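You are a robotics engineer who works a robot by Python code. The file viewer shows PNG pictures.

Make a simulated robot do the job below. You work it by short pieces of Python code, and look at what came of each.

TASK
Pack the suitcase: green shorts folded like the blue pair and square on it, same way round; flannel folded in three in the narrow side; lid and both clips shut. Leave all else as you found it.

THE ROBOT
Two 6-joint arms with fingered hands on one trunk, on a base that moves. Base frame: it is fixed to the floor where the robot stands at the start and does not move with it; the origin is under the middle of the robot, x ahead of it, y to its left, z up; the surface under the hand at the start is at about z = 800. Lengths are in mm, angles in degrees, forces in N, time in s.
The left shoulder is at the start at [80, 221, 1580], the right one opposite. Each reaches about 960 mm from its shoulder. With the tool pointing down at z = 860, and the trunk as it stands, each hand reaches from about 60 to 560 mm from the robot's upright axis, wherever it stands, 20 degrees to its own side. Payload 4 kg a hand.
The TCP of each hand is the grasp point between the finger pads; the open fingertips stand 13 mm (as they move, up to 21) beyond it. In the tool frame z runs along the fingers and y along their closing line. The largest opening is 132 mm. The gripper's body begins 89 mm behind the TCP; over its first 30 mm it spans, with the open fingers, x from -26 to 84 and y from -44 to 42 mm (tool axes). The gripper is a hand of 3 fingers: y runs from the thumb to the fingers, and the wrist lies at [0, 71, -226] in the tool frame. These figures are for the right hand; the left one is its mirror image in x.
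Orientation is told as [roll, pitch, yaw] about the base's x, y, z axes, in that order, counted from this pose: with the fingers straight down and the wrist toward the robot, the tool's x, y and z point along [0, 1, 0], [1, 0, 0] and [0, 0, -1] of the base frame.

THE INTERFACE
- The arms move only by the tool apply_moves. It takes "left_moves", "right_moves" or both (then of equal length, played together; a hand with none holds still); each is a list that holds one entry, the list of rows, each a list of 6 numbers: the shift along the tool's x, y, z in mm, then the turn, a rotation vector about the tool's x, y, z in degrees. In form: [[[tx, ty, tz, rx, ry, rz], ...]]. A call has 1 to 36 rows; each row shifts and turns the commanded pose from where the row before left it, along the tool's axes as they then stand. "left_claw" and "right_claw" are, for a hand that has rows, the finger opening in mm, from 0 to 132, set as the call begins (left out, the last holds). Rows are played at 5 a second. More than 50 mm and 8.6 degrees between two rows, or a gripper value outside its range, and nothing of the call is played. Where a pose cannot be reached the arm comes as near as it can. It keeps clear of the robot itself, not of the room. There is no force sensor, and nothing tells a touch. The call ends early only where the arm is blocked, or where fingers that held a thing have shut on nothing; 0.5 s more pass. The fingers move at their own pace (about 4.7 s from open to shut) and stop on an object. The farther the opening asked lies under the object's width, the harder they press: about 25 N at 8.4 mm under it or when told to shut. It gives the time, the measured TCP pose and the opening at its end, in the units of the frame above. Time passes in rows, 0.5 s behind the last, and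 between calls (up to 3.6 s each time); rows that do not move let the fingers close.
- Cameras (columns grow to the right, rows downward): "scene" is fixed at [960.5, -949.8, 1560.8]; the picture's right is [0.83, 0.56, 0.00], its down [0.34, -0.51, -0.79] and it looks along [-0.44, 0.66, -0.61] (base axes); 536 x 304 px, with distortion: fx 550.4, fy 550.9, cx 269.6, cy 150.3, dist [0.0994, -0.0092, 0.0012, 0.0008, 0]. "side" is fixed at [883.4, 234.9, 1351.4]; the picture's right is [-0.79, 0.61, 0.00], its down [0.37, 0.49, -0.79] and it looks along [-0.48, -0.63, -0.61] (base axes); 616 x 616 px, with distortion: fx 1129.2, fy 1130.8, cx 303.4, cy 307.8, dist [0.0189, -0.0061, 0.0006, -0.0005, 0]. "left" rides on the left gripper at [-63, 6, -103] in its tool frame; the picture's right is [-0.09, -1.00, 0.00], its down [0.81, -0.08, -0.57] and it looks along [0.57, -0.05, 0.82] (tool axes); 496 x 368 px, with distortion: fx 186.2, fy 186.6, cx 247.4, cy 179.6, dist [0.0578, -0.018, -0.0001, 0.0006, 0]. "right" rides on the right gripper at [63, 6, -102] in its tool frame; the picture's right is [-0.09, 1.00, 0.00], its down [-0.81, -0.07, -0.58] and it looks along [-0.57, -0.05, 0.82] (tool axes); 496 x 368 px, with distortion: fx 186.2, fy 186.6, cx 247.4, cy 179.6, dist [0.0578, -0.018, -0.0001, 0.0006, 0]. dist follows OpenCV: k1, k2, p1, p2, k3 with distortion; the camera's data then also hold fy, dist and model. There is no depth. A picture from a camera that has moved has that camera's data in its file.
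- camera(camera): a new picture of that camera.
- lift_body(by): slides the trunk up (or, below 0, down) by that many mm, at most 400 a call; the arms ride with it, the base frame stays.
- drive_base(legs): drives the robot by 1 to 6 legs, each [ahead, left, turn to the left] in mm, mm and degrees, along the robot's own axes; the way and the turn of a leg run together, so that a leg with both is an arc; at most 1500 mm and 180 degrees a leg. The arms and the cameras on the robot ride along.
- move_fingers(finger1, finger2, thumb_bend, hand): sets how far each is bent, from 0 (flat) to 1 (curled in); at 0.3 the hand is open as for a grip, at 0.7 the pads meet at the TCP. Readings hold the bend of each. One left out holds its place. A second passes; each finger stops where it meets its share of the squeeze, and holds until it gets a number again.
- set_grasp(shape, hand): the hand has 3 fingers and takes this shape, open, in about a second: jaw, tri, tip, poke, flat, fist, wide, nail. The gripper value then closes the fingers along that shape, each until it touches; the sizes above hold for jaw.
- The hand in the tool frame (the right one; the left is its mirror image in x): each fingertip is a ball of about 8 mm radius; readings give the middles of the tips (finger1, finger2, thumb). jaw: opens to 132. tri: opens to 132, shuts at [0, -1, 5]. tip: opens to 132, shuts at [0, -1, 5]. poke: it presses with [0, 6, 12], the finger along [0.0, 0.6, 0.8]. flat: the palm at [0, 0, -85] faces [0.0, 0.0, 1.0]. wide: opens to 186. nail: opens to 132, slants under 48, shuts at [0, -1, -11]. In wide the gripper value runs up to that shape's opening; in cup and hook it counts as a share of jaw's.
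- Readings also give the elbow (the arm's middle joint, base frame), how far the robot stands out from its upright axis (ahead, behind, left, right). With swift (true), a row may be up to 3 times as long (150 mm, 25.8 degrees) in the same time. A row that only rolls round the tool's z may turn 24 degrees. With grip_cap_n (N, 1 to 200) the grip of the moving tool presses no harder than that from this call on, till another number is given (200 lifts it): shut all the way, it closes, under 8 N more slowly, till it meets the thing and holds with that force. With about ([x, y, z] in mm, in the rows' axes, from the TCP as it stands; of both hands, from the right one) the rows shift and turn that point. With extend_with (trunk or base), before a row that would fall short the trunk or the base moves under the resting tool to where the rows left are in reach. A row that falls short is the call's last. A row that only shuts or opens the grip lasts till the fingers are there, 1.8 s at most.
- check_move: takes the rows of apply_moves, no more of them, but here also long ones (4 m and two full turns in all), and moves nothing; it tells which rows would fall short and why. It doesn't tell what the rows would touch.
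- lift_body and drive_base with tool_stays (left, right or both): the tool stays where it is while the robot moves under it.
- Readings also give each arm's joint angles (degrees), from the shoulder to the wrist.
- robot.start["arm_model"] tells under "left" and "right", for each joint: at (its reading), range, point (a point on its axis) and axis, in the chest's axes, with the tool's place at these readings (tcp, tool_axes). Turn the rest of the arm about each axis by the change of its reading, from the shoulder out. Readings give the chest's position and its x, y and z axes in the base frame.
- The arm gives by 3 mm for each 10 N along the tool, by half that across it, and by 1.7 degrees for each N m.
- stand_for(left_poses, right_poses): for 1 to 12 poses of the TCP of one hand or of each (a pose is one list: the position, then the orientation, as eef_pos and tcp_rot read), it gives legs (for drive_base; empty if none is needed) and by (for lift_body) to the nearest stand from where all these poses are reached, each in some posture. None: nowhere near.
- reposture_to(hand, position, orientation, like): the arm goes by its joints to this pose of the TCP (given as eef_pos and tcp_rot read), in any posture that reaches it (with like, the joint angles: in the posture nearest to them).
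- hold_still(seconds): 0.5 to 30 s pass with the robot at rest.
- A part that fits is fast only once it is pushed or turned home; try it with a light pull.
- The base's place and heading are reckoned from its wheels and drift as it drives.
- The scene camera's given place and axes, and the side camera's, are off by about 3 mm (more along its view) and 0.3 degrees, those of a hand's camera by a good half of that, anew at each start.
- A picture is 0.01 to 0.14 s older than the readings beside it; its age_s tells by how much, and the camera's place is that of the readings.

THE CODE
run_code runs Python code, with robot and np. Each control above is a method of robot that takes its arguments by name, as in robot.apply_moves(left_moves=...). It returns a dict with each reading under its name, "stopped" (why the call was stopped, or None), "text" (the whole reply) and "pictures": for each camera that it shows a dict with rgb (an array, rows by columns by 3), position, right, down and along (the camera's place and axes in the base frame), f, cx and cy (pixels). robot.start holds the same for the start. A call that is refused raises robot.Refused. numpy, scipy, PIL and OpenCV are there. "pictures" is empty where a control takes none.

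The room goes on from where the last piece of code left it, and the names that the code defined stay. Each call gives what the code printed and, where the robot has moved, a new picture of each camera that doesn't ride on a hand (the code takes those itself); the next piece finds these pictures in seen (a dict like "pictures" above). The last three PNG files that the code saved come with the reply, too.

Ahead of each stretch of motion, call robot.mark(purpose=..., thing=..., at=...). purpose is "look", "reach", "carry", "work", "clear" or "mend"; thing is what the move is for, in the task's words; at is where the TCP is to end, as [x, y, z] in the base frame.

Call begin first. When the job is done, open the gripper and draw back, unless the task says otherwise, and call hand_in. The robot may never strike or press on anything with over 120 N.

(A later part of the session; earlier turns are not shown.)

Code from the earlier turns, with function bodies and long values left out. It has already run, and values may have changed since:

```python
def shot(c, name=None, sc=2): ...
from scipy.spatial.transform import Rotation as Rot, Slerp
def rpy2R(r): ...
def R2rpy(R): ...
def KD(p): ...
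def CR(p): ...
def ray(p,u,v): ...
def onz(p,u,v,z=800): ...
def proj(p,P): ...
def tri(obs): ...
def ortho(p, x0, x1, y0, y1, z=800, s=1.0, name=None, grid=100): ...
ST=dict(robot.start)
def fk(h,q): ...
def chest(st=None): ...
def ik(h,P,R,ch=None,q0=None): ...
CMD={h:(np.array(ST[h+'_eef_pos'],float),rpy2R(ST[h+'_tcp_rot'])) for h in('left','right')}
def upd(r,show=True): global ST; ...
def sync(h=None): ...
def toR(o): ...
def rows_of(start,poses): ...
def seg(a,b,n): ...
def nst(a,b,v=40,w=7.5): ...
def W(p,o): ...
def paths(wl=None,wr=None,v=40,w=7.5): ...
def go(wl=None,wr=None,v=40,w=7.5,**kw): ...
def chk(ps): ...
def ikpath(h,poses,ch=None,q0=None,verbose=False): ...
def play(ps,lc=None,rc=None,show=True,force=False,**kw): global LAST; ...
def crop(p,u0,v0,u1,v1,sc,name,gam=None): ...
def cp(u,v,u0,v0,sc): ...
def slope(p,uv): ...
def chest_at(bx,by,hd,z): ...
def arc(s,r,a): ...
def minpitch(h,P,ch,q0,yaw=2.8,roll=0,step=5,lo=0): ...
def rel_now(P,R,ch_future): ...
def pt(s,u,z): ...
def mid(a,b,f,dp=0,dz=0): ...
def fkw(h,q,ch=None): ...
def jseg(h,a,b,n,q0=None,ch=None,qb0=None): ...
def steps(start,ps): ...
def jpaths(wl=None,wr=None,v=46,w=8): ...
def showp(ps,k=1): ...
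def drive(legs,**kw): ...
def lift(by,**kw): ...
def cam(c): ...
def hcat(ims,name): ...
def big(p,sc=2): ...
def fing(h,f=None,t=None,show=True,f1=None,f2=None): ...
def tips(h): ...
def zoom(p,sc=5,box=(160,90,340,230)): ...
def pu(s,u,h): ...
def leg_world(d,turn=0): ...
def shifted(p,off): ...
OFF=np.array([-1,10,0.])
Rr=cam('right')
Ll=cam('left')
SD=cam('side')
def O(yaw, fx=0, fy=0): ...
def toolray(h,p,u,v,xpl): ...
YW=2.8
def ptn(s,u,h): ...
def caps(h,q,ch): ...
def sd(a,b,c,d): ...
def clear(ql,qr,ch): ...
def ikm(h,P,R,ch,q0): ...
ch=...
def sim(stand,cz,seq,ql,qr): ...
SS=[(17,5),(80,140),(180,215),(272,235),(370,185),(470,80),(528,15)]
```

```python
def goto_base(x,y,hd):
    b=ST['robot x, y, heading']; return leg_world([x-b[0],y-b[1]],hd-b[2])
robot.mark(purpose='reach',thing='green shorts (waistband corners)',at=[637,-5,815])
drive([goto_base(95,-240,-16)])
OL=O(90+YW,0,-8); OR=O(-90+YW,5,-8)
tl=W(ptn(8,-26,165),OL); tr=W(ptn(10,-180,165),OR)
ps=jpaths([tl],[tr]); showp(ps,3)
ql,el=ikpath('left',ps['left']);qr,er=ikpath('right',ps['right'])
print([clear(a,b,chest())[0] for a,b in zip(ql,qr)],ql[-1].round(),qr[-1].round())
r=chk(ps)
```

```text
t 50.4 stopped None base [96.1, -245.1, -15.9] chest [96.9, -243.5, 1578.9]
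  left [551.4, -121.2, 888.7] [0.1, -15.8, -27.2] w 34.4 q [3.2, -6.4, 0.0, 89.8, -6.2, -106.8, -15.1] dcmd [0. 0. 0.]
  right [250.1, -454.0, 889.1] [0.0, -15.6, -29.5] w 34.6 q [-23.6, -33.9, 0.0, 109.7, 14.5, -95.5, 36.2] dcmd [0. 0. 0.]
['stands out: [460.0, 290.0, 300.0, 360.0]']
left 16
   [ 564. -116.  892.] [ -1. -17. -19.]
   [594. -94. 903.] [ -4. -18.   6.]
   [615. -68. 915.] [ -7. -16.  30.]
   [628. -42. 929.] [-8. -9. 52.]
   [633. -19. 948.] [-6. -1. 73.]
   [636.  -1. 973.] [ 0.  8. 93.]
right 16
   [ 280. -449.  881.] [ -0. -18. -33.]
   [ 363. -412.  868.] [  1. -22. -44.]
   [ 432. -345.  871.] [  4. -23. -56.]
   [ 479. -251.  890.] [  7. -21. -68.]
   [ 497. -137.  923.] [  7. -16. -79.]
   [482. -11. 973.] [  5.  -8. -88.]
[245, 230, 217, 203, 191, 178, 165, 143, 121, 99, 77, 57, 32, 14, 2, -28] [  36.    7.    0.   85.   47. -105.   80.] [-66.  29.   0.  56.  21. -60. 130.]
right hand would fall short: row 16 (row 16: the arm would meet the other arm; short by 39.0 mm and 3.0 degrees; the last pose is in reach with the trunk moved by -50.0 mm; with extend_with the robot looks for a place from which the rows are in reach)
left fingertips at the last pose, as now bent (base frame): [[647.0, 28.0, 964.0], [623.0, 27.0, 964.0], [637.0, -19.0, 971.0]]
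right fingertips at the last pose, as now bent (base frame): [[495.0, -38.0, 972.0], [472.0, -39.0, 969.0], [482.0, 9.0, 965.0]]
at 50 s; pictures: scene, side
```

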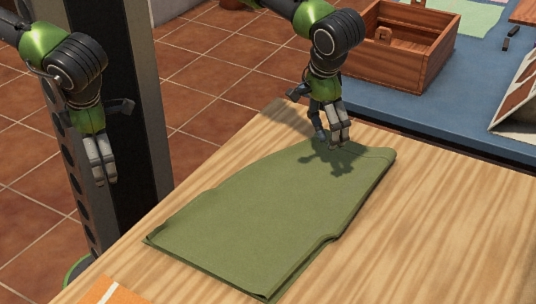

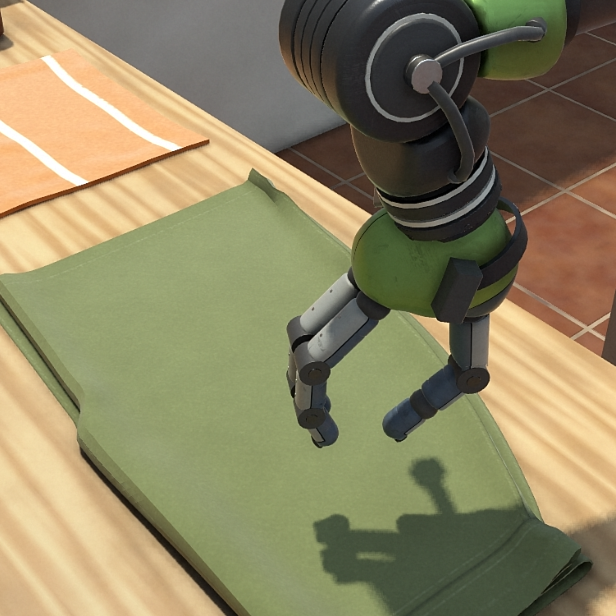

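```python
print(clear(ql[-1],qr[-1],chest()))
def clear3(ql,qr,ch):
    return sorted((round(sd(a,b,c,d)-r-s),n,m) for n,a,b,r in caps('left',ql,ch) for m,c,d,s in caps('right',qr,ch))[:2]
ch=(np.array([*chest()[0][:2],1480.]),chest()[1])
for nm,ol,orr in[('a',O(90+YW,0,-8),O(-90+YW,5,-8)),('b',O(90+YW,0,-8),O(-90+YW,15,0)),('c',O(90+YW,0,-12),O(-90+YW,12,8)),('d',O(90+YW,0,-8),O(-105+YW,15,0)),('e',O(105+YW,0,-8),O(-90+YW,15,0))]:
    print(nm)
    a=[36,7,0,85,47,-105,80];b=[-66,29,0,56,21,-60,130]
    for s,hh in[(15,5),(15,40),(80,140),(180,215)]:
        a,el=ikm('left',ptn(s,-26,hh),ol,ch,a); b,er=ikm('right',ptn(s,-178,hh),orr,ch,b)
        print('  ',s,hh,round(el),round(er),a.round(),b.round(),clear3(a,b,ch))
```

```text
(-28, 'fore', 'wr')
a
   15 5 0 0 [ 35.   9.   0.  73.  46. -97.  73.] [-66.  34.   0.  38.  25. -48. 123.] [(-9, 'fore', 'wr'), (-5, 'fore', 'fore')]
   15 40 0 0 [  35.    8.    0.   80.   46. -101.   77.] [-66.  30.   0.  50.  22. -55. 127.] [(-20, 'fore', 'wr'), (-12, 'fore', 'fore')]
   80 140 0 0 [  27.    5.    0.   99.   50. -106.   96.] [-60.  20.   0.  83.  21. -78. 131.] [(-19, 'fore', 'wr'), (-14, 'fore', 'body')]
   180 215 0 0 [  13.    8.    0.  109.   50. -104.  115.] [-51.  14.   0. 105.  24. -96. 128.] [(18, 'fore', 'body'), (20, 'box', 'cam')]
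b
   15 5 0 0 [ 35.   9.   0.  73.  46. -97.  73.] [-66.  23.   0.  54.  25. -40. 118.] [(17, 'fore', 'wr'), (21, 'fore', 'fore')]
   15 40 0 0 [  35.    8.    0.   80.   46. -101.   77.] [-66.  21.   0.  63.  22. -47. 122.] [(1, 'fore', 'wr'), (9, 'fore', 'body')]
   80 140 0 0 [  27.    5.    0.   99.   50. -106.   96.] [-61.  12.   0.  92.  21. -68. 125.] [(-1, 'fore', 'wr'), (3, 'fore', 'body')]
   180 215 0 0 [  13.    8.    0.  109.   50. -104.  115.] [-50.   6.   0. 112.  26. -85. 122.] [(34, 'fore', 'body'), (37, 'fore', 'box')]
c
   15 5 0 0 [ 37.  10.   0.  70.  49. -98.  71.] [-63.  20.   0.  56.  41. -41. 106.] [(35, 'box', 'cam'), (45, 'fore', 'wr')]
   15 40 0 0 [  37.    9.    0.   77.   50. -102.   76.] [-63.  18.   0.  65.  36. -46. 112.] [(28, 'fore', 'wr'), (33, 'fore', 'body')]
   80 140 0 0 [  29.    6.    0.   98.   54. -107.   95.] [-57.  10.   0.  93.  32. -66. 119.] [(28, 'fore', 'body'), (30, 'fore', 'box')]
   180 215 0 0 [  15.    7.    0.  108.   54. -103.  113.] [-45.   5.   0. 112.  37. -84. 118.] [(35, 'box', 'cam'), (48, 'body', 'cam')]
d
   15 5 0 0 [ 35.   9.   0.  73.  46. -97.  73.] [-68.  21.   0.  56.  13. -32. 141.] [(18, 'fore', 'wr'), (20, 'fore', 'fore')]
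   15 40 0 0 [  35.    8.    0.   80.   46. -101.   77.] [-68.  19.   0.  65.  11. -39. 143.] [(0, 'fore', 'wr'), (6, 'fore', 'fore')]
   80 140 0 0 [  27.    5.    0.   99.   50. -106.   96.] [-63.  10.   0.  93.  13. -60. 142.] [(-2, 'fore', 'wr'), (2, 'fore', 'body')]
   180 215 0 0 [  13.    8.    0.  109.   50. -104.  115.] [-52.   4.   0. 114.  19. -77. 136.] [(28, 'fore', 'box'), (34, 'fore', 'body')]
e
   15 5 0 0 [ 36.   6.   0.  76.  47. -88.  84.] [-66.  23.   0.  54.  25. -40. 118.] [(14, 'fore', 'wr'), (19, 'fore', 'fore')]
   15 40 0 0 [ 36.   5.   0.  84.  47. -92.  89.] [-66.  21.   0.  63.  22. -47. 122.] [(-1, 'fore', 'wr'), (7, 'fore', 'body')]
   80 140 0 0 [ 27.   3.   0. 103.  48. -97. 108.] [-61.  12.   0.  92.  21. -68. 125.] [(0, 'fore', 'wr'), (4, 'fore', 'body')]
   180 215 0 0 [ 12.   5.   0. 112.  45. -96. 126.] [-50.   6.   0. 112.  26. -85. 122.] [(32, 'fore', 'body'), (37, 'fore', 'box')]
at 50 s; pictures: none, as the robot has not moved
```

```python
OLg=O(90+YW,0,-11); ORg=O(-90+YW,11,1)
dz=85
def key2(dz=0):
    K=[((10,-26,80),O(90+YW,3,-16),(25,-182,80),O(-90+YW,16,12)),
       ((12,-26,30),O(90+YW,0,-13),(25,-180,30),O(-90+YW,13,5)),
       ((12,-26,7),OLg,(30,-178,5),ORg),
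       ((30,-26,50),O(90+YW,2,-15),(45,-178,50),O(-90+YW,15,10)),
       ((80,-26,130),O(90+YW,4,-14),(90,-178,130),O(-90+YW,15,12)),
       ((180,-26,210),O(90+YW,6,-5),(185,-178,210),O(-90+YW,15,14)),
       ((272,-26,228),O(90+YW,8,0),(277,-178,228),O(-90+YW,15,16)),
       ((370,-26,165),O(90+YW,12,0),(375,-178,165),O(-90+YW,18,16)),
       ((470,-26,75),O(90+YW,14,-5),(475,-178,75),O(-90+YW,20,12)),
       ((528,-26,18),O(90+YW,14,-8),(530,-178,18),O(-90+YW,20,8))]
    return [W(ptn(a[0],a[1],a[2]+dz),b) for a,b,c,d in K],[W(ptn(c[0],c[1],c[2]+dz),d) for a,b,c,d in K]
wl,wr=key2(dz)
a=[36,7,0,85,47,-105,80];b=[-66,29,0,56,21,-60,130];ch=chest()
for x,y in zip(wl,wr):
    a,el=ikm('left',*x,ch,a); b,er=ikm('right',*y,ch,b); print(round(el),round(er),a.round(),b.round(),clear3(a,b,ch))
r=robot.check_move(left_moves=[rows_of(CMD['left'],wl)],right_moves=[rows_of(CMD['right'],wr)]); print(r['text'])
```

```text
0 0 [  40.    8.    0.   81.   54. -106.   75.] [-62.  13.   0.  75.  38. -47. 110.] [(41, 'fore', 'wr'), (46, 'fore', 'body')]
0 0 [  38.   10.    0.   71.   50. -100.   71.] [-64.  19.   0.  61.  34. -43. 112.] [(41, 'box', 'cam'), (42, 'fore', 'wr')]
0 0 [ 37.  10.   0.  67.  48. -97.  69.] [-64.  23.   0.  51.  32. -42. 113.] [(33, 'box', 'cam'), (44, 'fore', 'wr')]
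0 0 [  37.    8.    0.   77.   53. -101.   74.] [-61.  13.   0.  71.  39. -46. 106.] [(46, 'box', 'cam'), (55, 'fore', 'wr')]
0 0 [  30.    3.    0.   96.   55. -103.   88.] [-55.   6.   0.  92.  38. -60. 111.] [(41, 'box', 'cam'), (55, 'fore', 'body')]
0 0 [ 11.   4.   0. 111.  45. -99. 109.] [-42.   1.   0. 112.  43. -77. 110.] [(29, 'box', 'cam'), (44, 'body', 'cam')]
0 0 [ -5.   8.   0. 110.  34. -93. 120.] [-27.  -3.   0. 118.  52. -89. 102.] [(23, 'box', 'cam'), (38, 'body', 'cam')]
0 0 [-17.  10.   0.  96.  27. -74. 122.] [-11.  -7.   0. 110.  57. -94.  82.] [(21, 'box', 'cam'), (36, 'body', 'cam')]
0 0 [-25.  18.   0.  69.  32. -50. 115.] [  4.  -5.   0.  94.  54. -95.  60.] [(22, 'box', 'cam'), (38, 'body', 'cam')]
0 0 [-29.  30.   0.  39.  47. -33.  99.] [ 10.  -1.   0.  82.  49. -92.  50.] [(22, 'box', 'cam'), (37, 'body', 'cam')]
left hand would fall short: row 1 (row 1: joint 5 at its end (1 is at the shoulder); short by 128.0 mm and 92.0 degrees; another posture of the arm reaches the last pose; with extend_with the robot looks for a place from which the rows are in reach)
right hand would fall short: row 1 (row 1: the arm would meet the other arm; short by 16.0 mm and 2.0 degrees; another posture of the arm reaches the last pose; with extend_with the robot looks for a place from which the rows are in reach)
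left fingertips at the last pose, as now bent (base frame): [[674.0, -491.0, 905.0], [651.0, -492.0, 900.0], [663.0, -539.0, 911.0]]
right fingertips at the last pose, as now bent (base frame): [[525.0, -556.0, 908.0], [503.0, -557.0, 898.0], [509.0, -510.0, 910.0]]
at 50 s; pictures: scene, side
```

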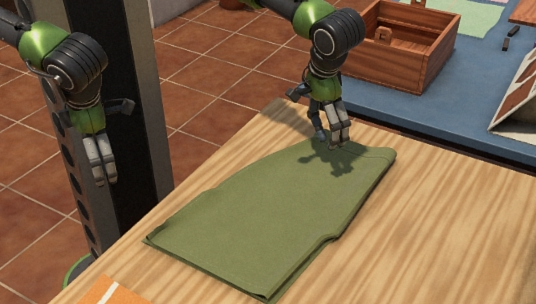

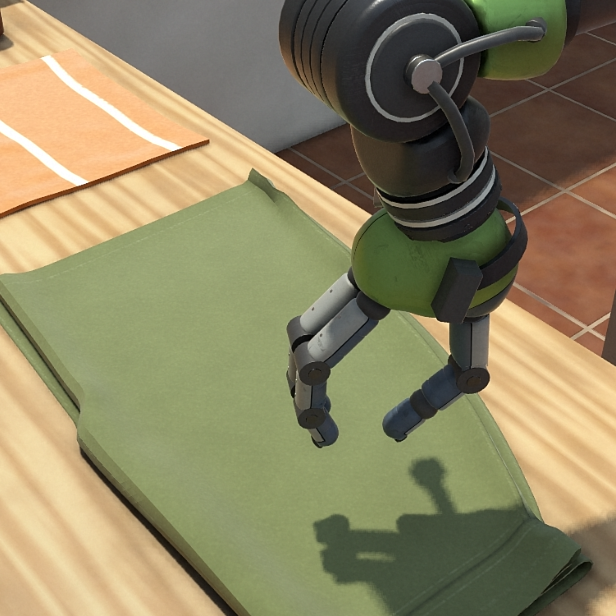

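```python
ps=jpaths([wl[0]],[wr[0]],v=48)
r=robot.check_move(left_moves=[rows_of(CMD['left'],ps['left']+wl[1:])],right_moves=[rows_of(CMD['right'],ps['right']+wr[1:])]); print(len(ps['left']),r['text'])
print(min(p[2] for p,R in ps['right']),min(p[2] for p,R in ps['left']))
```

```text
16 every row is in reach
left fingertips at the last pose, as now bent (base frame): [[674.0, -491.0, 905.0], [651.0, -492.0, 900.0], [663.0, -539.0, 911.0]]
right fingertips at the last pose, as now bent (base frame): [[526.0, -556.0, 908.0], [503.0, -557.0, 898.0], [510.0, -509.0, 910.0]]
880.3227141134345 890.842949892562
at 50 s; pictures: scene, side
```

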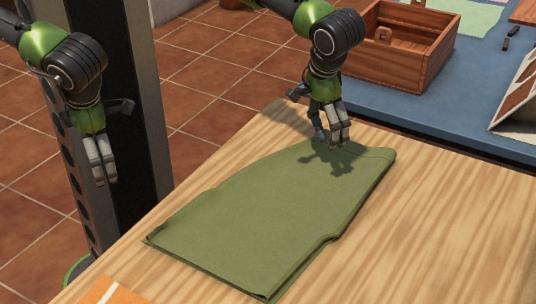

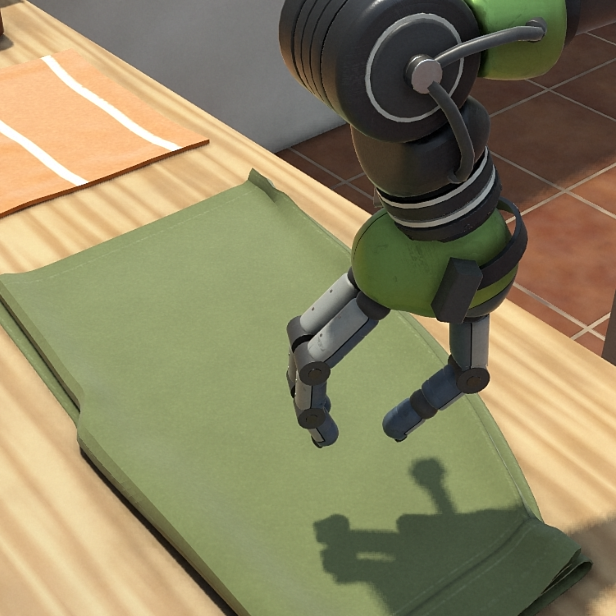

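```python
robot.mark(purpose='reach',thing='green shorts (waistband corners)',at=[637,-5,815])
ps=jpaths([W(ptn(12,-26,50+dz),O(90+YW,1,-14))],[W(ptn(27,-180,50+dz),O(-90+YW,14,7))],v=48)
play(ps)
La,Ra=cam('left'),cam('right')
lift(-dz)
Lb,Rb=cam('left'),cam('right')
tips('left');tips('right')
hcat([big(Lb),big(Rb)],'c1.png')
hcat([ortho(Lb,440,700,-100,80,z=815,s=4,grid=20),ortho(Rb,440,700,-100,80,z=815,s=4,grid=20)],'o1.png')
hcat([ortho(La,440,700,-100,80,z=815,s=4,grid=20),ortho(Ra,440,700,-100,80,z=815,s=4,grid=20)],'o2.png')
```

```text
TEXT ["left joints allow a turn about the tool's z of: [20.0, -90.0]", "right joints allow a turn about the tool's z of: [30.0, -100.0]"]
t 55.0 stopped None base [96.0, -244.8, -15.9] chest [98.6, -239.5, 1578.9]
  left [635.9, -4.0, 942.2] [-0.3, 14.3, 92.4] w 34.4 q [39.0, 8.4, 0.0, 76.5, 51.4, -103.3, 73.0] dcmd [-0.2  1.2 -0.8]
  right [483.6, -26.9, 941.8] [14.2, 5.9, -85.6] w 34.6 q [-63.3, 16.0, 0.0, 67.6, 33.3, -45.7, 113.1] dcmd [ 0.6  0.8 -1.2]
t 56.6 stopped None base [96.0, -244.8, -15.9] chest [98.3, -239.4, 1493.8]
  left [635.8, -4.3, 858.1] [-0.3, 14.3, 92.4] w 34.4 q [39.0, 8.4, 0.0, 76.6, 51.4, -103.3, 73.2] dcmd [0. 0. 0.]
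  right [483.9, -27.2, 857.7] [14.2, 5.9, -85.6] w 34.6 q [-63.3, 15.9, 0.0, 67.8, 33.3, -45.8, 113.2] dcmd [0. 0. 0.]
left t 56.6 bend [0.57, 0.57, 0.64] w 34.4 tool [[-11.5, 29.9, 4.8], [11.8, 28.6, 5.5], [0.0, -18.9, 3.9]] world [[646.2, 24.0, 846.1], [622.9, 21.5, 845.6], [636.6, -23.6, 859.0]] dcmd [0. 0. 0.]
right t 56.6 bend [0.57, 0.57, 0.64] w 34.6 tool [[11.4, 29.0, 5.5], [-11.9, 29.7, 5.8], [-0.4, -18.7, 4.2]] world [[498.5, -54.8, 852.2], [476.0, -56.6, 846.2], [483.1, -8.2, 855.5]] dcmd [0. 0. 0.]
at 57 s; pictures: scene, side, c1.png, o1.png, o2.png
```

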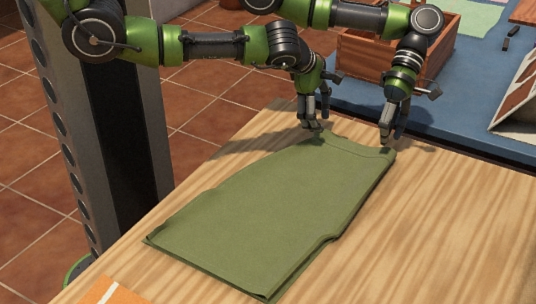

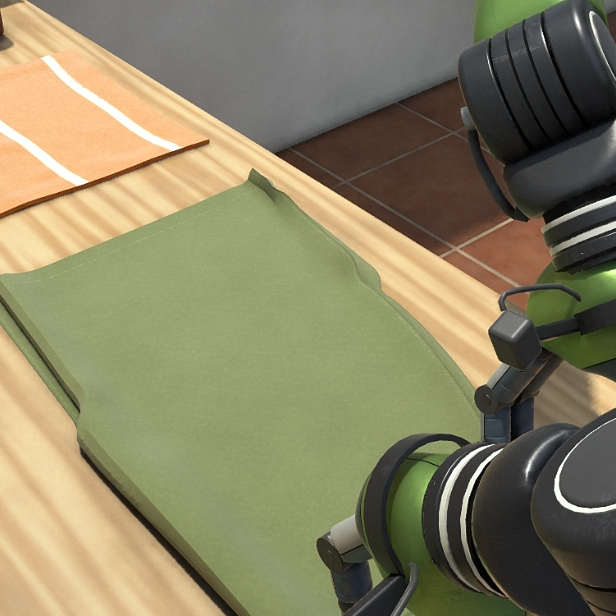

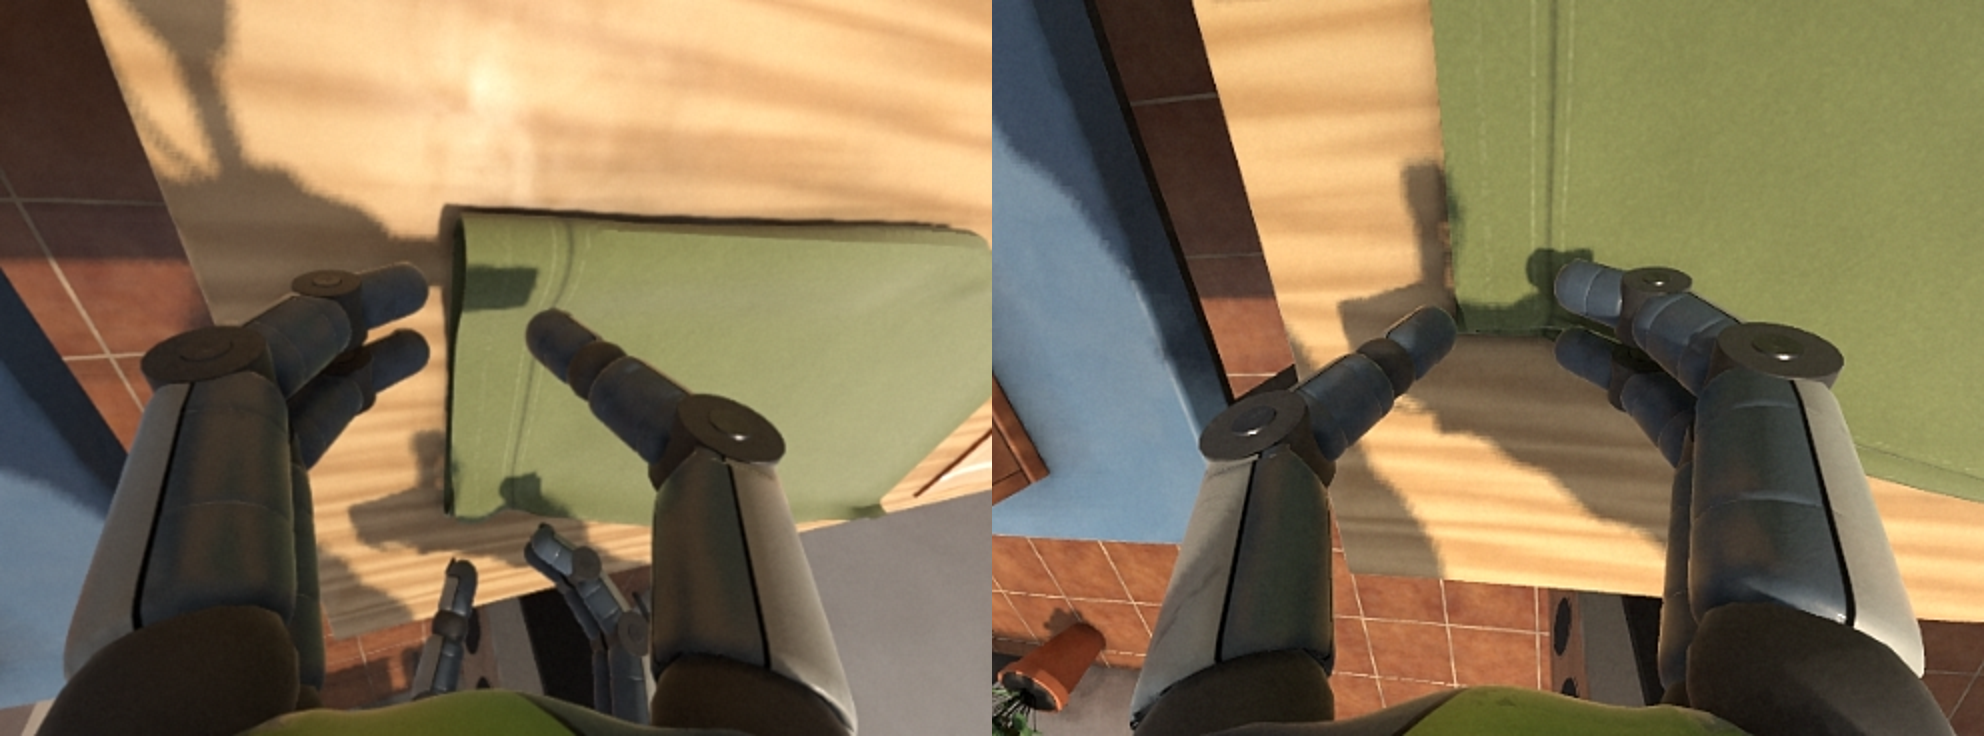

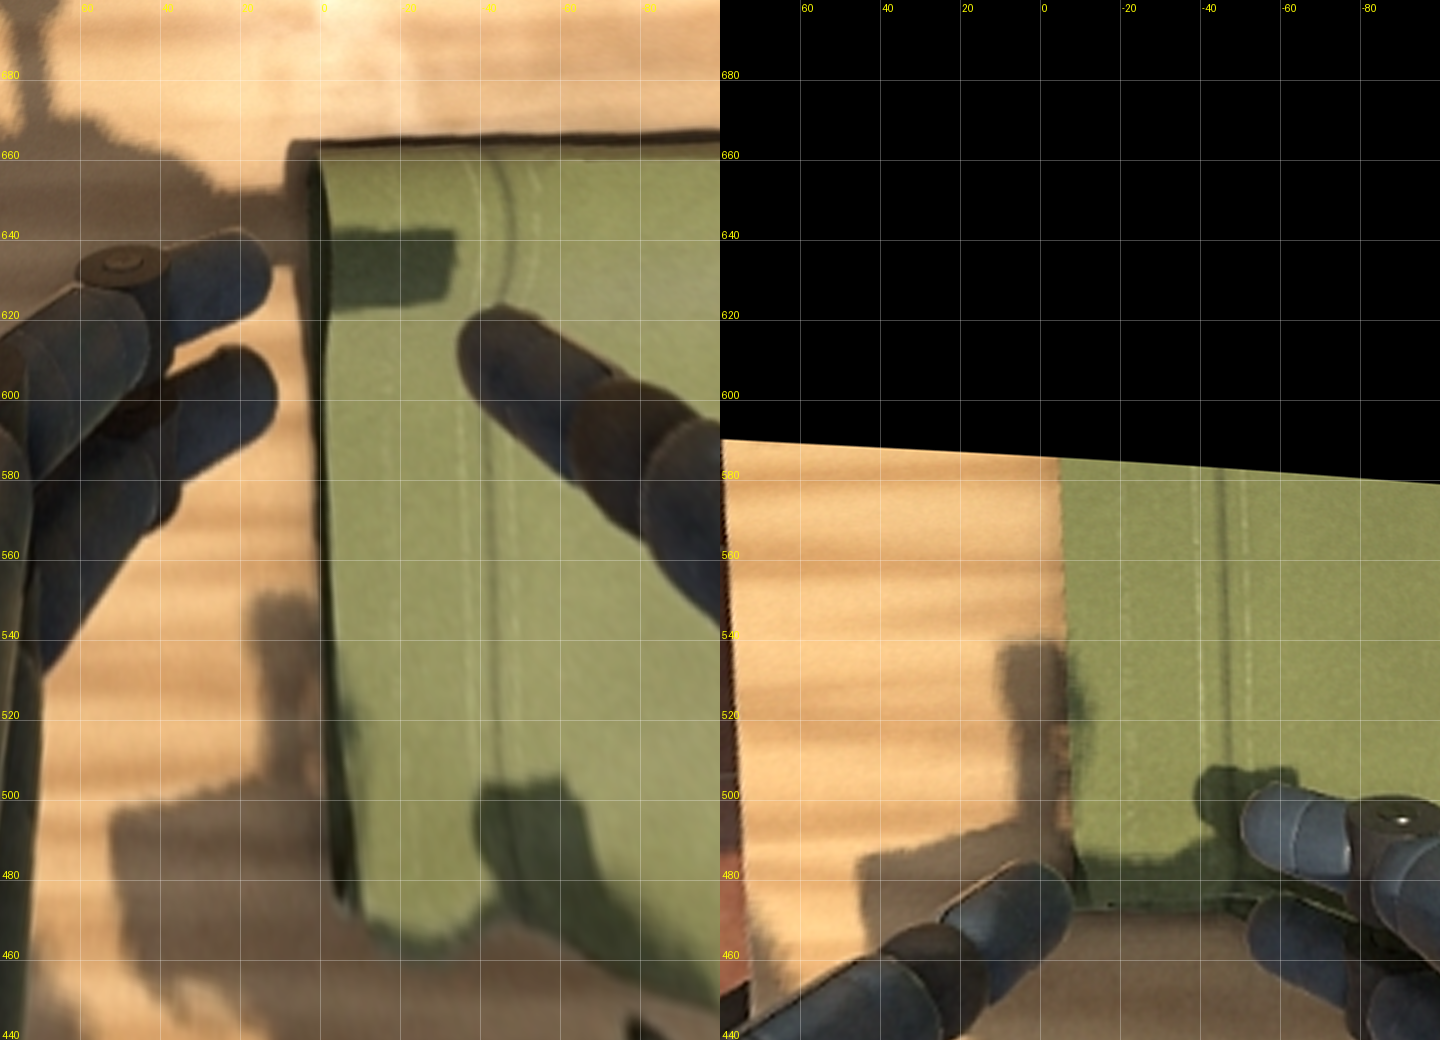

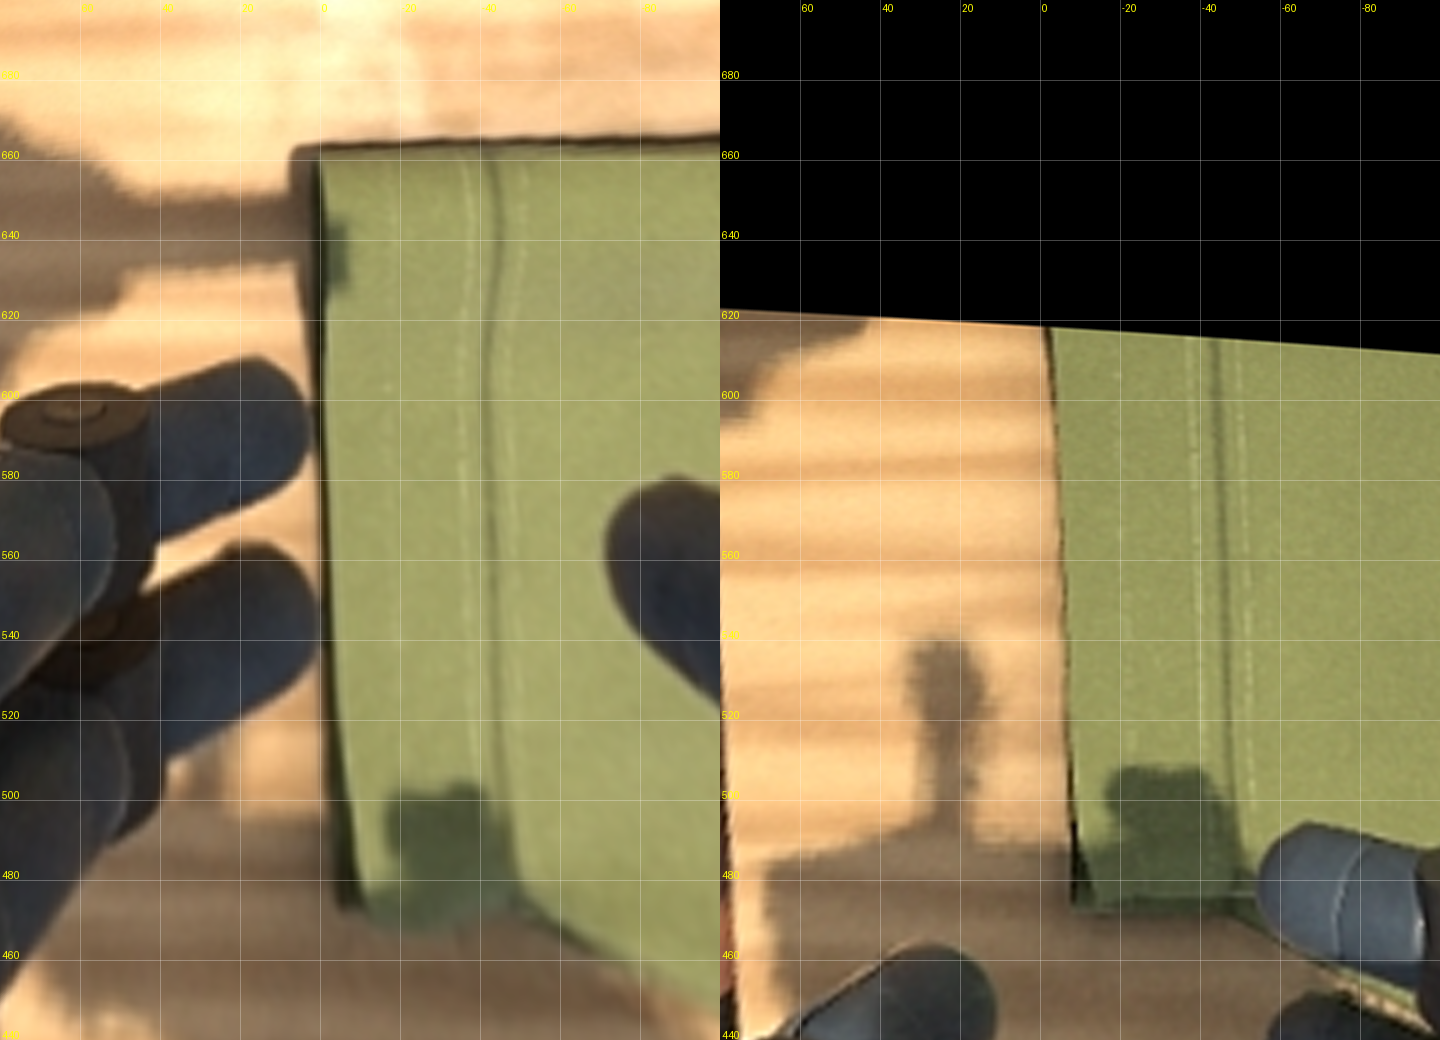

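```python
OLg=O(90+YW,0,-11); ORg=O(-90+YW,7,-2)
ps=paths([W([637,-11,835],O(90+YW,0,-12)),W([637,-11,818.5],OLg)],[W([492,-40,835],O(-90+YW,9,1)),W([492,-41,815],ORg)],v=[12,8])
r=chk(ps)
if 'every row' in r['text']:
    fing('right',0.77,0.47)
    play(ps)
    tips('left');tips('right')
    Lb,Rb=cam('left'),cam('right')
    hcat([zoom(Lb),zoom(Rb)],'c1.png')
```

```text
every row is in reach
left fingertips at the last pose, as now bent (base frame): [[648.0, 17.0, 808.0], [624.0, 16.0, 808.0], [639.0, -30.0, 818.0]]
right fingertips at the last pose, as now bent (base frame): [[505.0, -69.0, 812.0], [482.0, -70.0, 808.0], [491.0, -22.0, 810.0]]
right t 57.9 bend [0.77, 0.77, 0.47] w 30.2 tool [[11.6, -4.5, -2.4], [-11.9, -4.2, -3.7], [1.1, -47.2, 4.4]] world [[494.3, -22.3, 863.0], [471.3, -24.0, 858.5], [482.5, 20.3, 858.3]] dcmd [ 0.1  0.1 -0.3]
TEXT ["left joints allow a turn about the tool's z of: [40.0, -90.0]", "right joints allow a turn about the tool's z of: [30.0, -40.0]"]
t 59.6 stopped None base [95.9, -244.8, -15.9] chest [97.7, -239.7, 1494.0]
  left [637.9, -10.1, 819.6] [0.3, 11.0, 93.0] w 34.0 q [36.6, 9.3, 0.0, 69.9, 48.0, -96.7, 70.5] dcmd [0.9 0.9 1.1]
  right [491.5, -40.7, 815.3] [7.1, -1.9, -87.3] w 30.2 q [-62.1, 24.6, 0.0, 50.1, 31.6, -46.9, 114.7] dcmd [-0.5  0.3  0.3]
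left t 59.6 bend [0.57, 0.57, 0.64] w 34.0 tool [[-11.5, 29.9, 4.8], [11.8, 28.6, 5.5], [0.0, -18.9, 3.9]] world [[647.9, 18.9, 809.1], [624.7, 16.3, 808.8], [638.9, -29.4, 819.4]] dcmd [0.9 0.9 1.1]
right t 59.6 bend [0.77, 0.77, 0.47] w 30.2 tool [[12.0, -4.5, -3.5], [-11.9, -4.2, -3.7], [1.1, -47.2, 4.4]] world [[502.7, -35.5, 820.1], [479.0, -37.0, 817.4], [490.9, 6.4, 809.5]] dcmd [-0.5  0.3  0.3]
at 60 s; pictures: scene, side, c1.png
```

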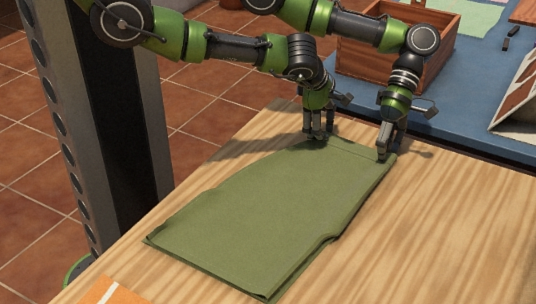

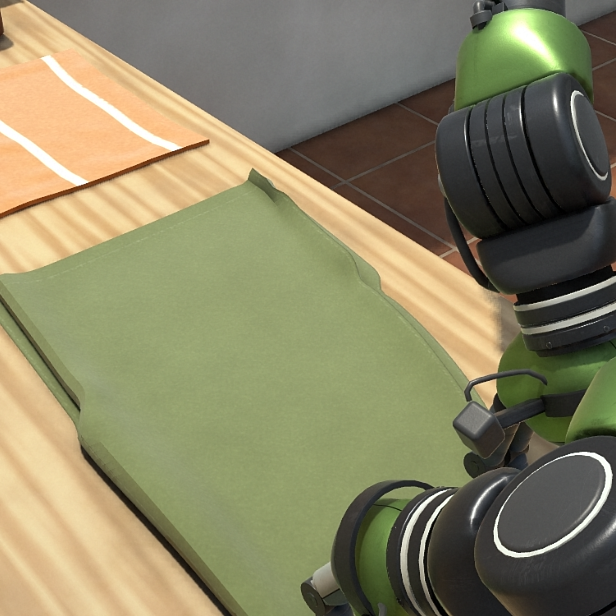

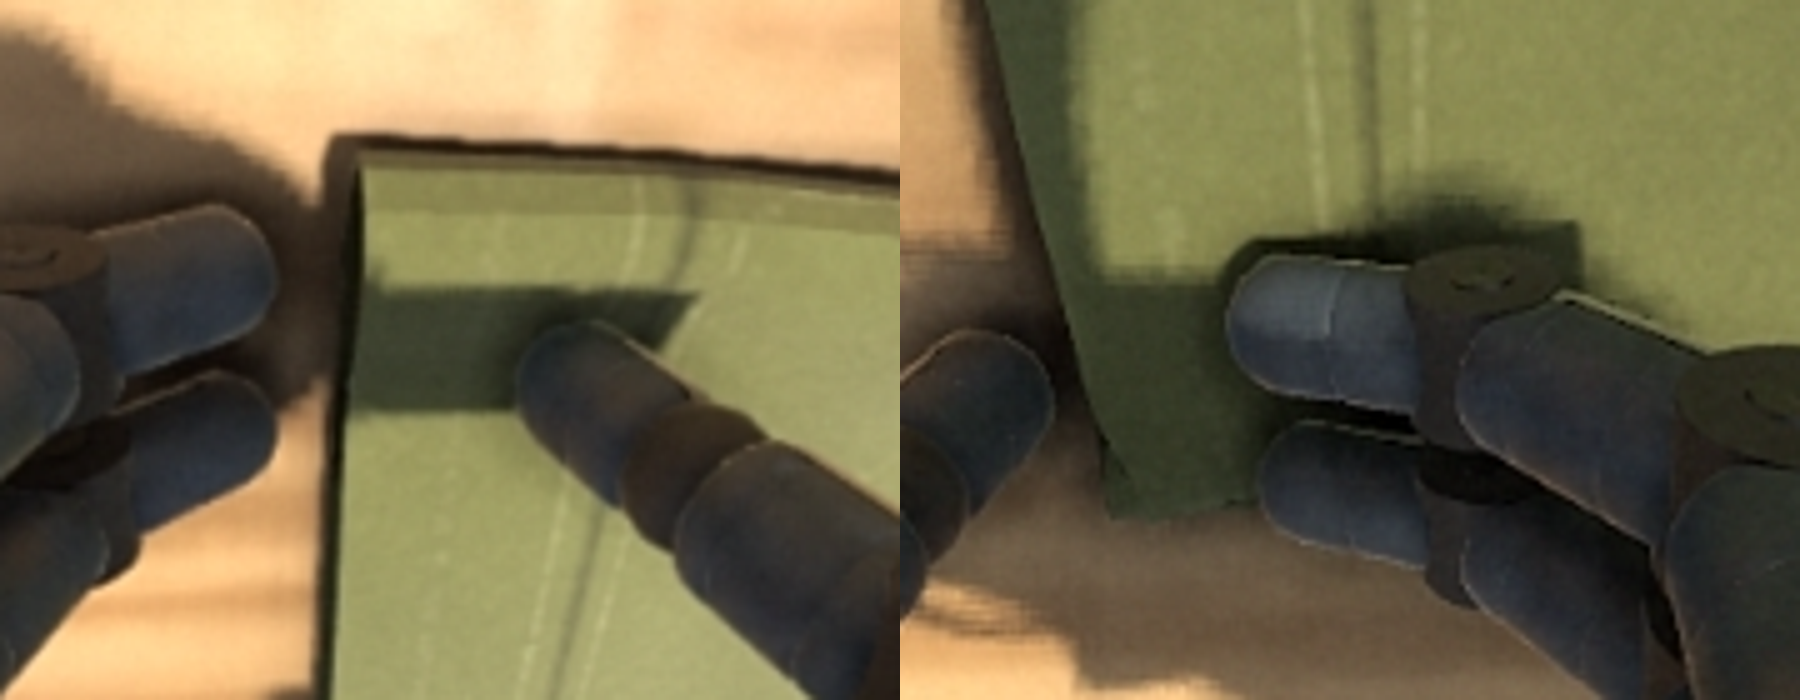

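```python
ps={'left':seg(CMD['left'],W([637,-11,814.5],OLg),5),'right':seg(CMD['right'],W([492,-41,813],ORg),5)}
play(ps,lc=0)
tips('left')
fing('right',None,0.8)
tips('left')
Lb,Rb=cam('left'),cam('right')
hcat([zoom(Lb),zoom(Rb)],'c1.png')
```

```text
TEXT ["left joints allow a turn about the tool's z of: [50.0, -90.0]", "right joints allow a turn about the tool's z of: [30.0, -40.0]"]
t 63.0 stopped None base [96.0, -244.8, -15.9] chest [97.8, -239.6, 1493.9]
  left [637.6, -10.5, 815.9] [0.4, 11.2, 93.0] w 0.0 q [36.7, 9.5, 0.0, 68.9, 48.1, -96.4, 69.8] dcmd [0.6 0.5 1.4]
  right [492.0, -41.1, 813.6] [7.2, -2.2, -87.3] w 36.3 q [-62.2, 24.9, 0.0, 49.5, 31.3, -46.5, 114.7] dcmd [ 0.  -0.1  0.6]
left t 63.0 bend [0.72, 0.72, 0.71] w 0.0 tool [[-12.2, 1.8, 4.4], [12.1, 3.6, 5.5], [0.9, -6.9, 3.1]] world [[649.7, -9.0, 811.2], [625.3, -8.7, 809.9], [637.1, -17.9, 814.2]] dcmd [0.6 0.5 1.4]
right t 63.9 bend [0.77, 0.77, 0.53] w 22.0 tool [[12.0, -4.5, -3.5], [-12.8, -3.4, -4.1], [0.2, -38.0, 3.6]] world [[503.7, -33.9, 820.6], [479.1, -36.3, 818.0], [491.4, -1.2, 811.0]] dcmd [0.5 1.9 2.7]
left t 63.9 bend [0.72, 0.72, 0.71] w 0.0 tool [[-12.2, 1.8, 4.4], [12.1, 3.6, 5.5], [0.9, -6.9, 3.1]] world [[649.6, -9.0, 811.2], [625.3, -8.7, 809.9], [637.0, -17.9, 814.2]] dcmd [0.5 0.5 1.4]
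at 64 s; pictures: scene, side, c1.png
```

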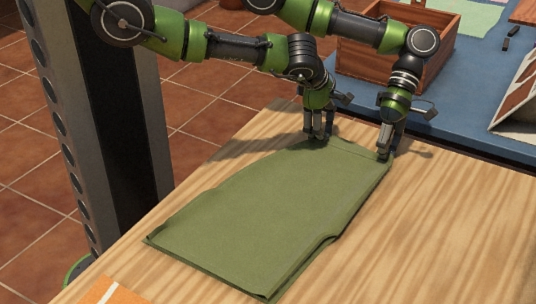

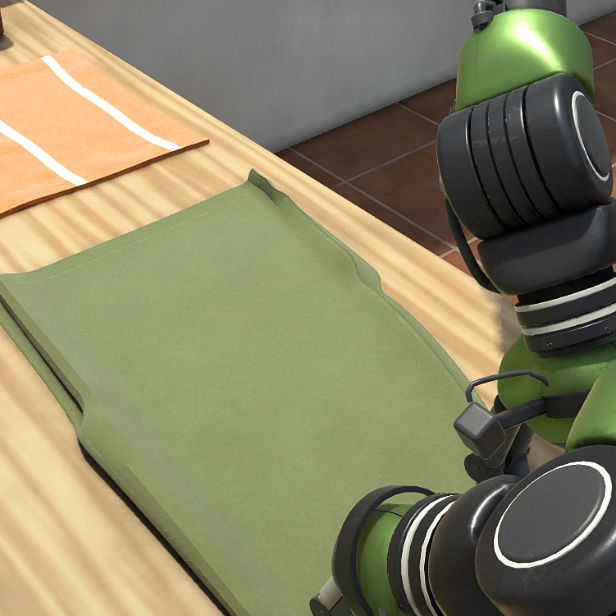

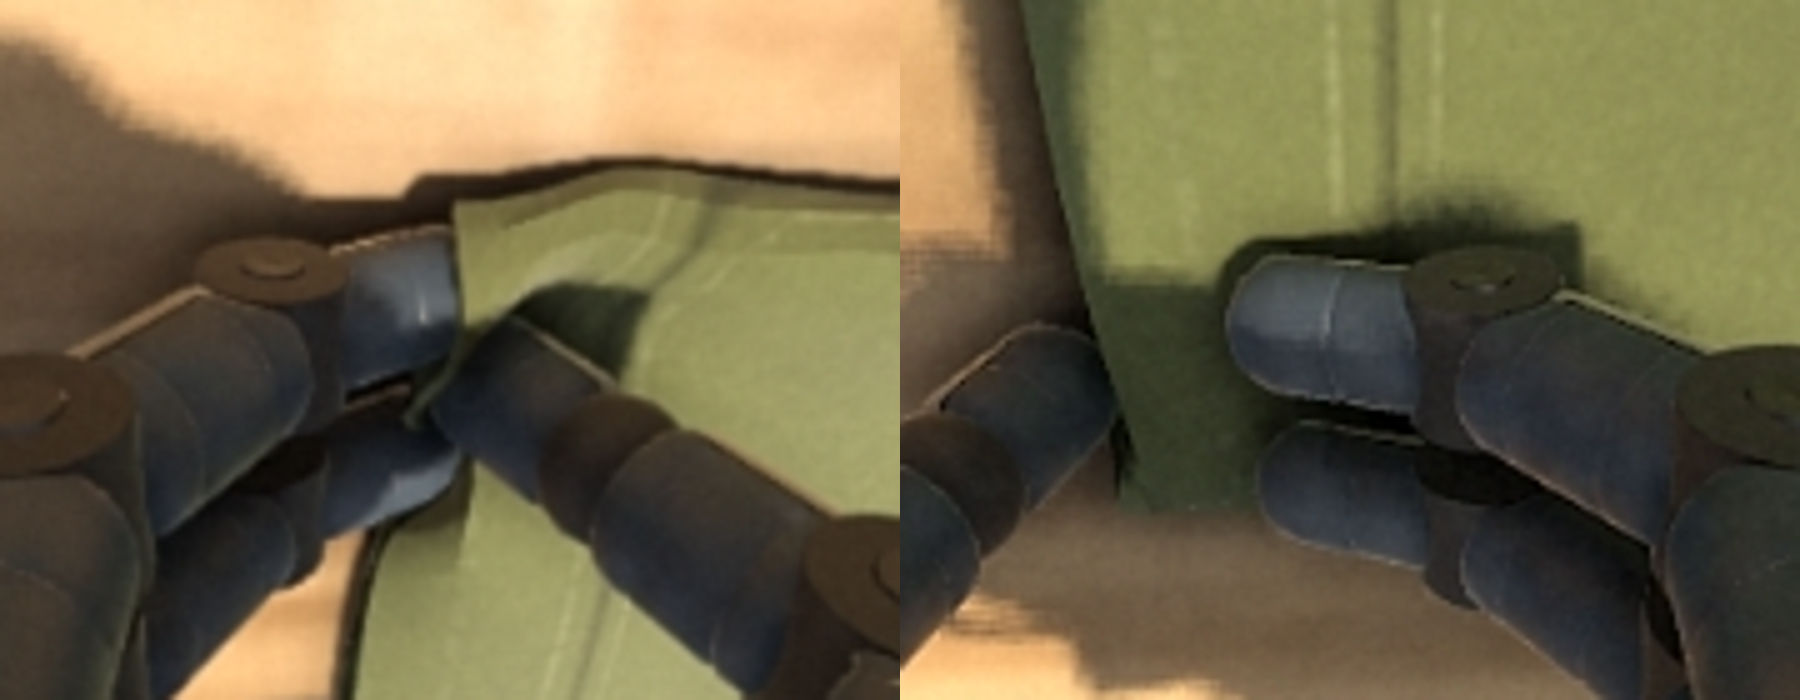

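```python
play({'right':seg(CMD['right'],W([492,-41,816],ORg),1)},show=False)
tips('right')
fing('right',None,0.8)
Rb=cam('right')
hcat([zoom(cam('left')),zoom(Rb)],'c1.png')
```

```text
TEXT ["right joints allow a turn about the tool's z of: [30.0, -40.0]"]
right t 64.6 bend [0.77, 0.77, 0.53] w 21.1 tool [[12.0, -4.5, -3.5], [-12.8, -3.4, -4.1], [-0.2, -36.8, 4.6]] world [[502.9, -35.4, 820.8], [478.3, -37.7, 818.3], [490.4, -4.0, 810.1]] dcmd [-0.3  0.4  0. ]
right t 66.0 bend [0.77, 0.75, 0.68] w 4.2 tool [[12.0, -3.3, -2.8], [-12.4, -0.2, -1.4], [-0.4, -15.6, 6.1]] world [[503.8, -35.7, 821.3], [479.9, -40.1, 816.9], [492.1, -24.3, 810.4]] dcmd [0.4 1.3 1.1]
at 66 s; pictures: scene, side, c1.png
```

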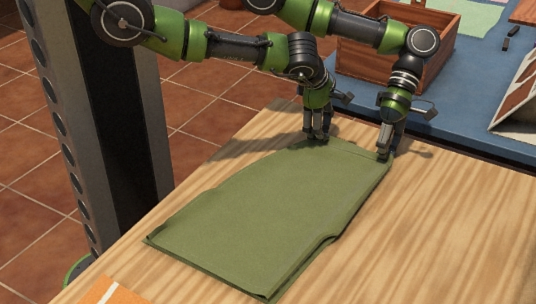

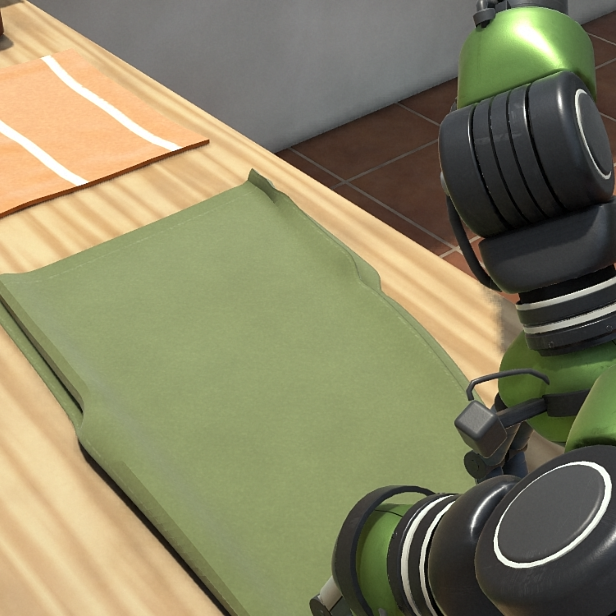

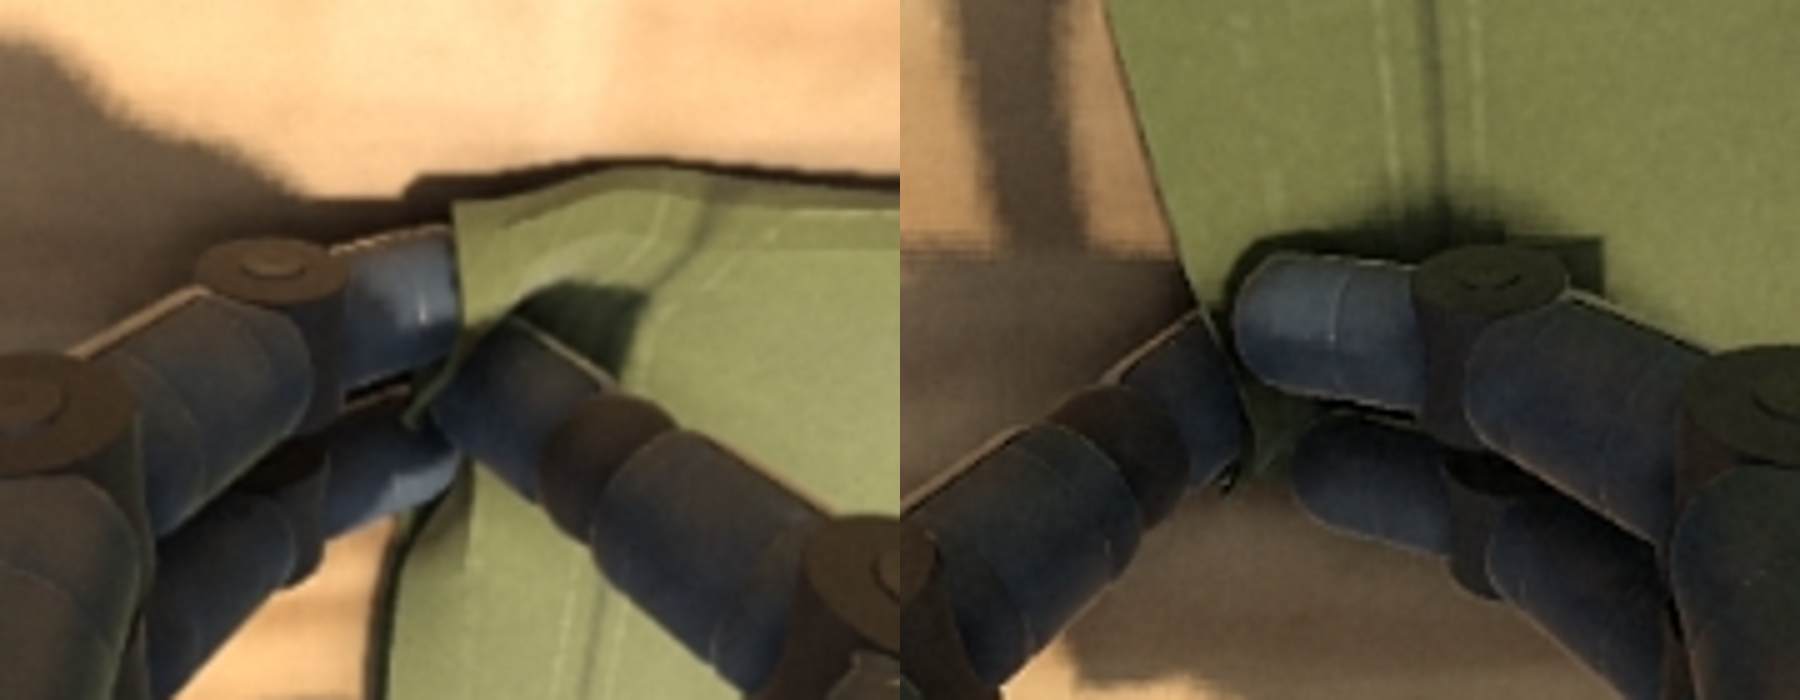

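```python
robot.mark(purpose='work',thing='green shorts (fold waist over legs)',at=[660,-520,826])
ps=paths([W([637,-14,826],OLg),W([638,-26,862],O(90+YW,2,-14))],[W([492,-42,826],ORg),W([492,-50,860],O(-90+YW,12,6))],v=[6,15])
play(ps)
tips('left');tips('right')
Lb,Rb=cam('left'),cam('right')
hcat([big(Lb),big(Rb)],'c1.png'); hcat([zoom(Lb),zoom(Rb)],'c2.png'); crop(cam('scene'),270,90,430,200,8,'c3.png')
```

```text
TEXT ["left joints allow a turn about the tool's z of: [30.0, -90.0]", "right joints allow a turn about the tool's z of: [30.0, -120.0]"]
t 67.7 stopped None base [96.0, -244.8, -15.9] chest [98.7, -239.3, 1493.8]
  left [638.4, -25.5, 861.4] [-1.2, 14.1, 92.6] w 0.0 q [36.3, 6.7, 0.0, 79.4, 52.2, -101.1, 75.2] dcmd [ 0.4  0.5 -0.6]
  right [492.4, -49.5, 859.1] [12.7, 5.3, -86.0] w 2.7 q [-60.4, 14.9, 0.0, 69.9, 34.4, -49.5, 112.1] dcmd [ 0.4  0.5 -0.9]
left t 67.7 bend [0.72, 0.72, 0.71] w 0.0 tool [[-12.2, 1.8, 4.4], [12.1, 3.6, 5.5], [0.9, -6.9, 3.1]] world [[650.6, -24.2, 856.9], [626.3, -24.0, 854.9], [637.9, -33.0, 860.1]] dcmd [ 0.4  0.5 -0.6]
right t 67.7 bend [0.76, 0.74, 0.7] w 2.7 tool [[11.0, -1.1, -2.3], [-12.8, 1.5, 0.3], [0.5, -10.3, 6.1]] world [[502.6, -48.1, 863.8], [480.1, -51.6, 855.9], [493.5, -38.6, 854.2]] dcmd [ 0.4  0.5 -0.9]
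at 68 s; pictures: scene, side, c1.png, c2.png, c3.png
```

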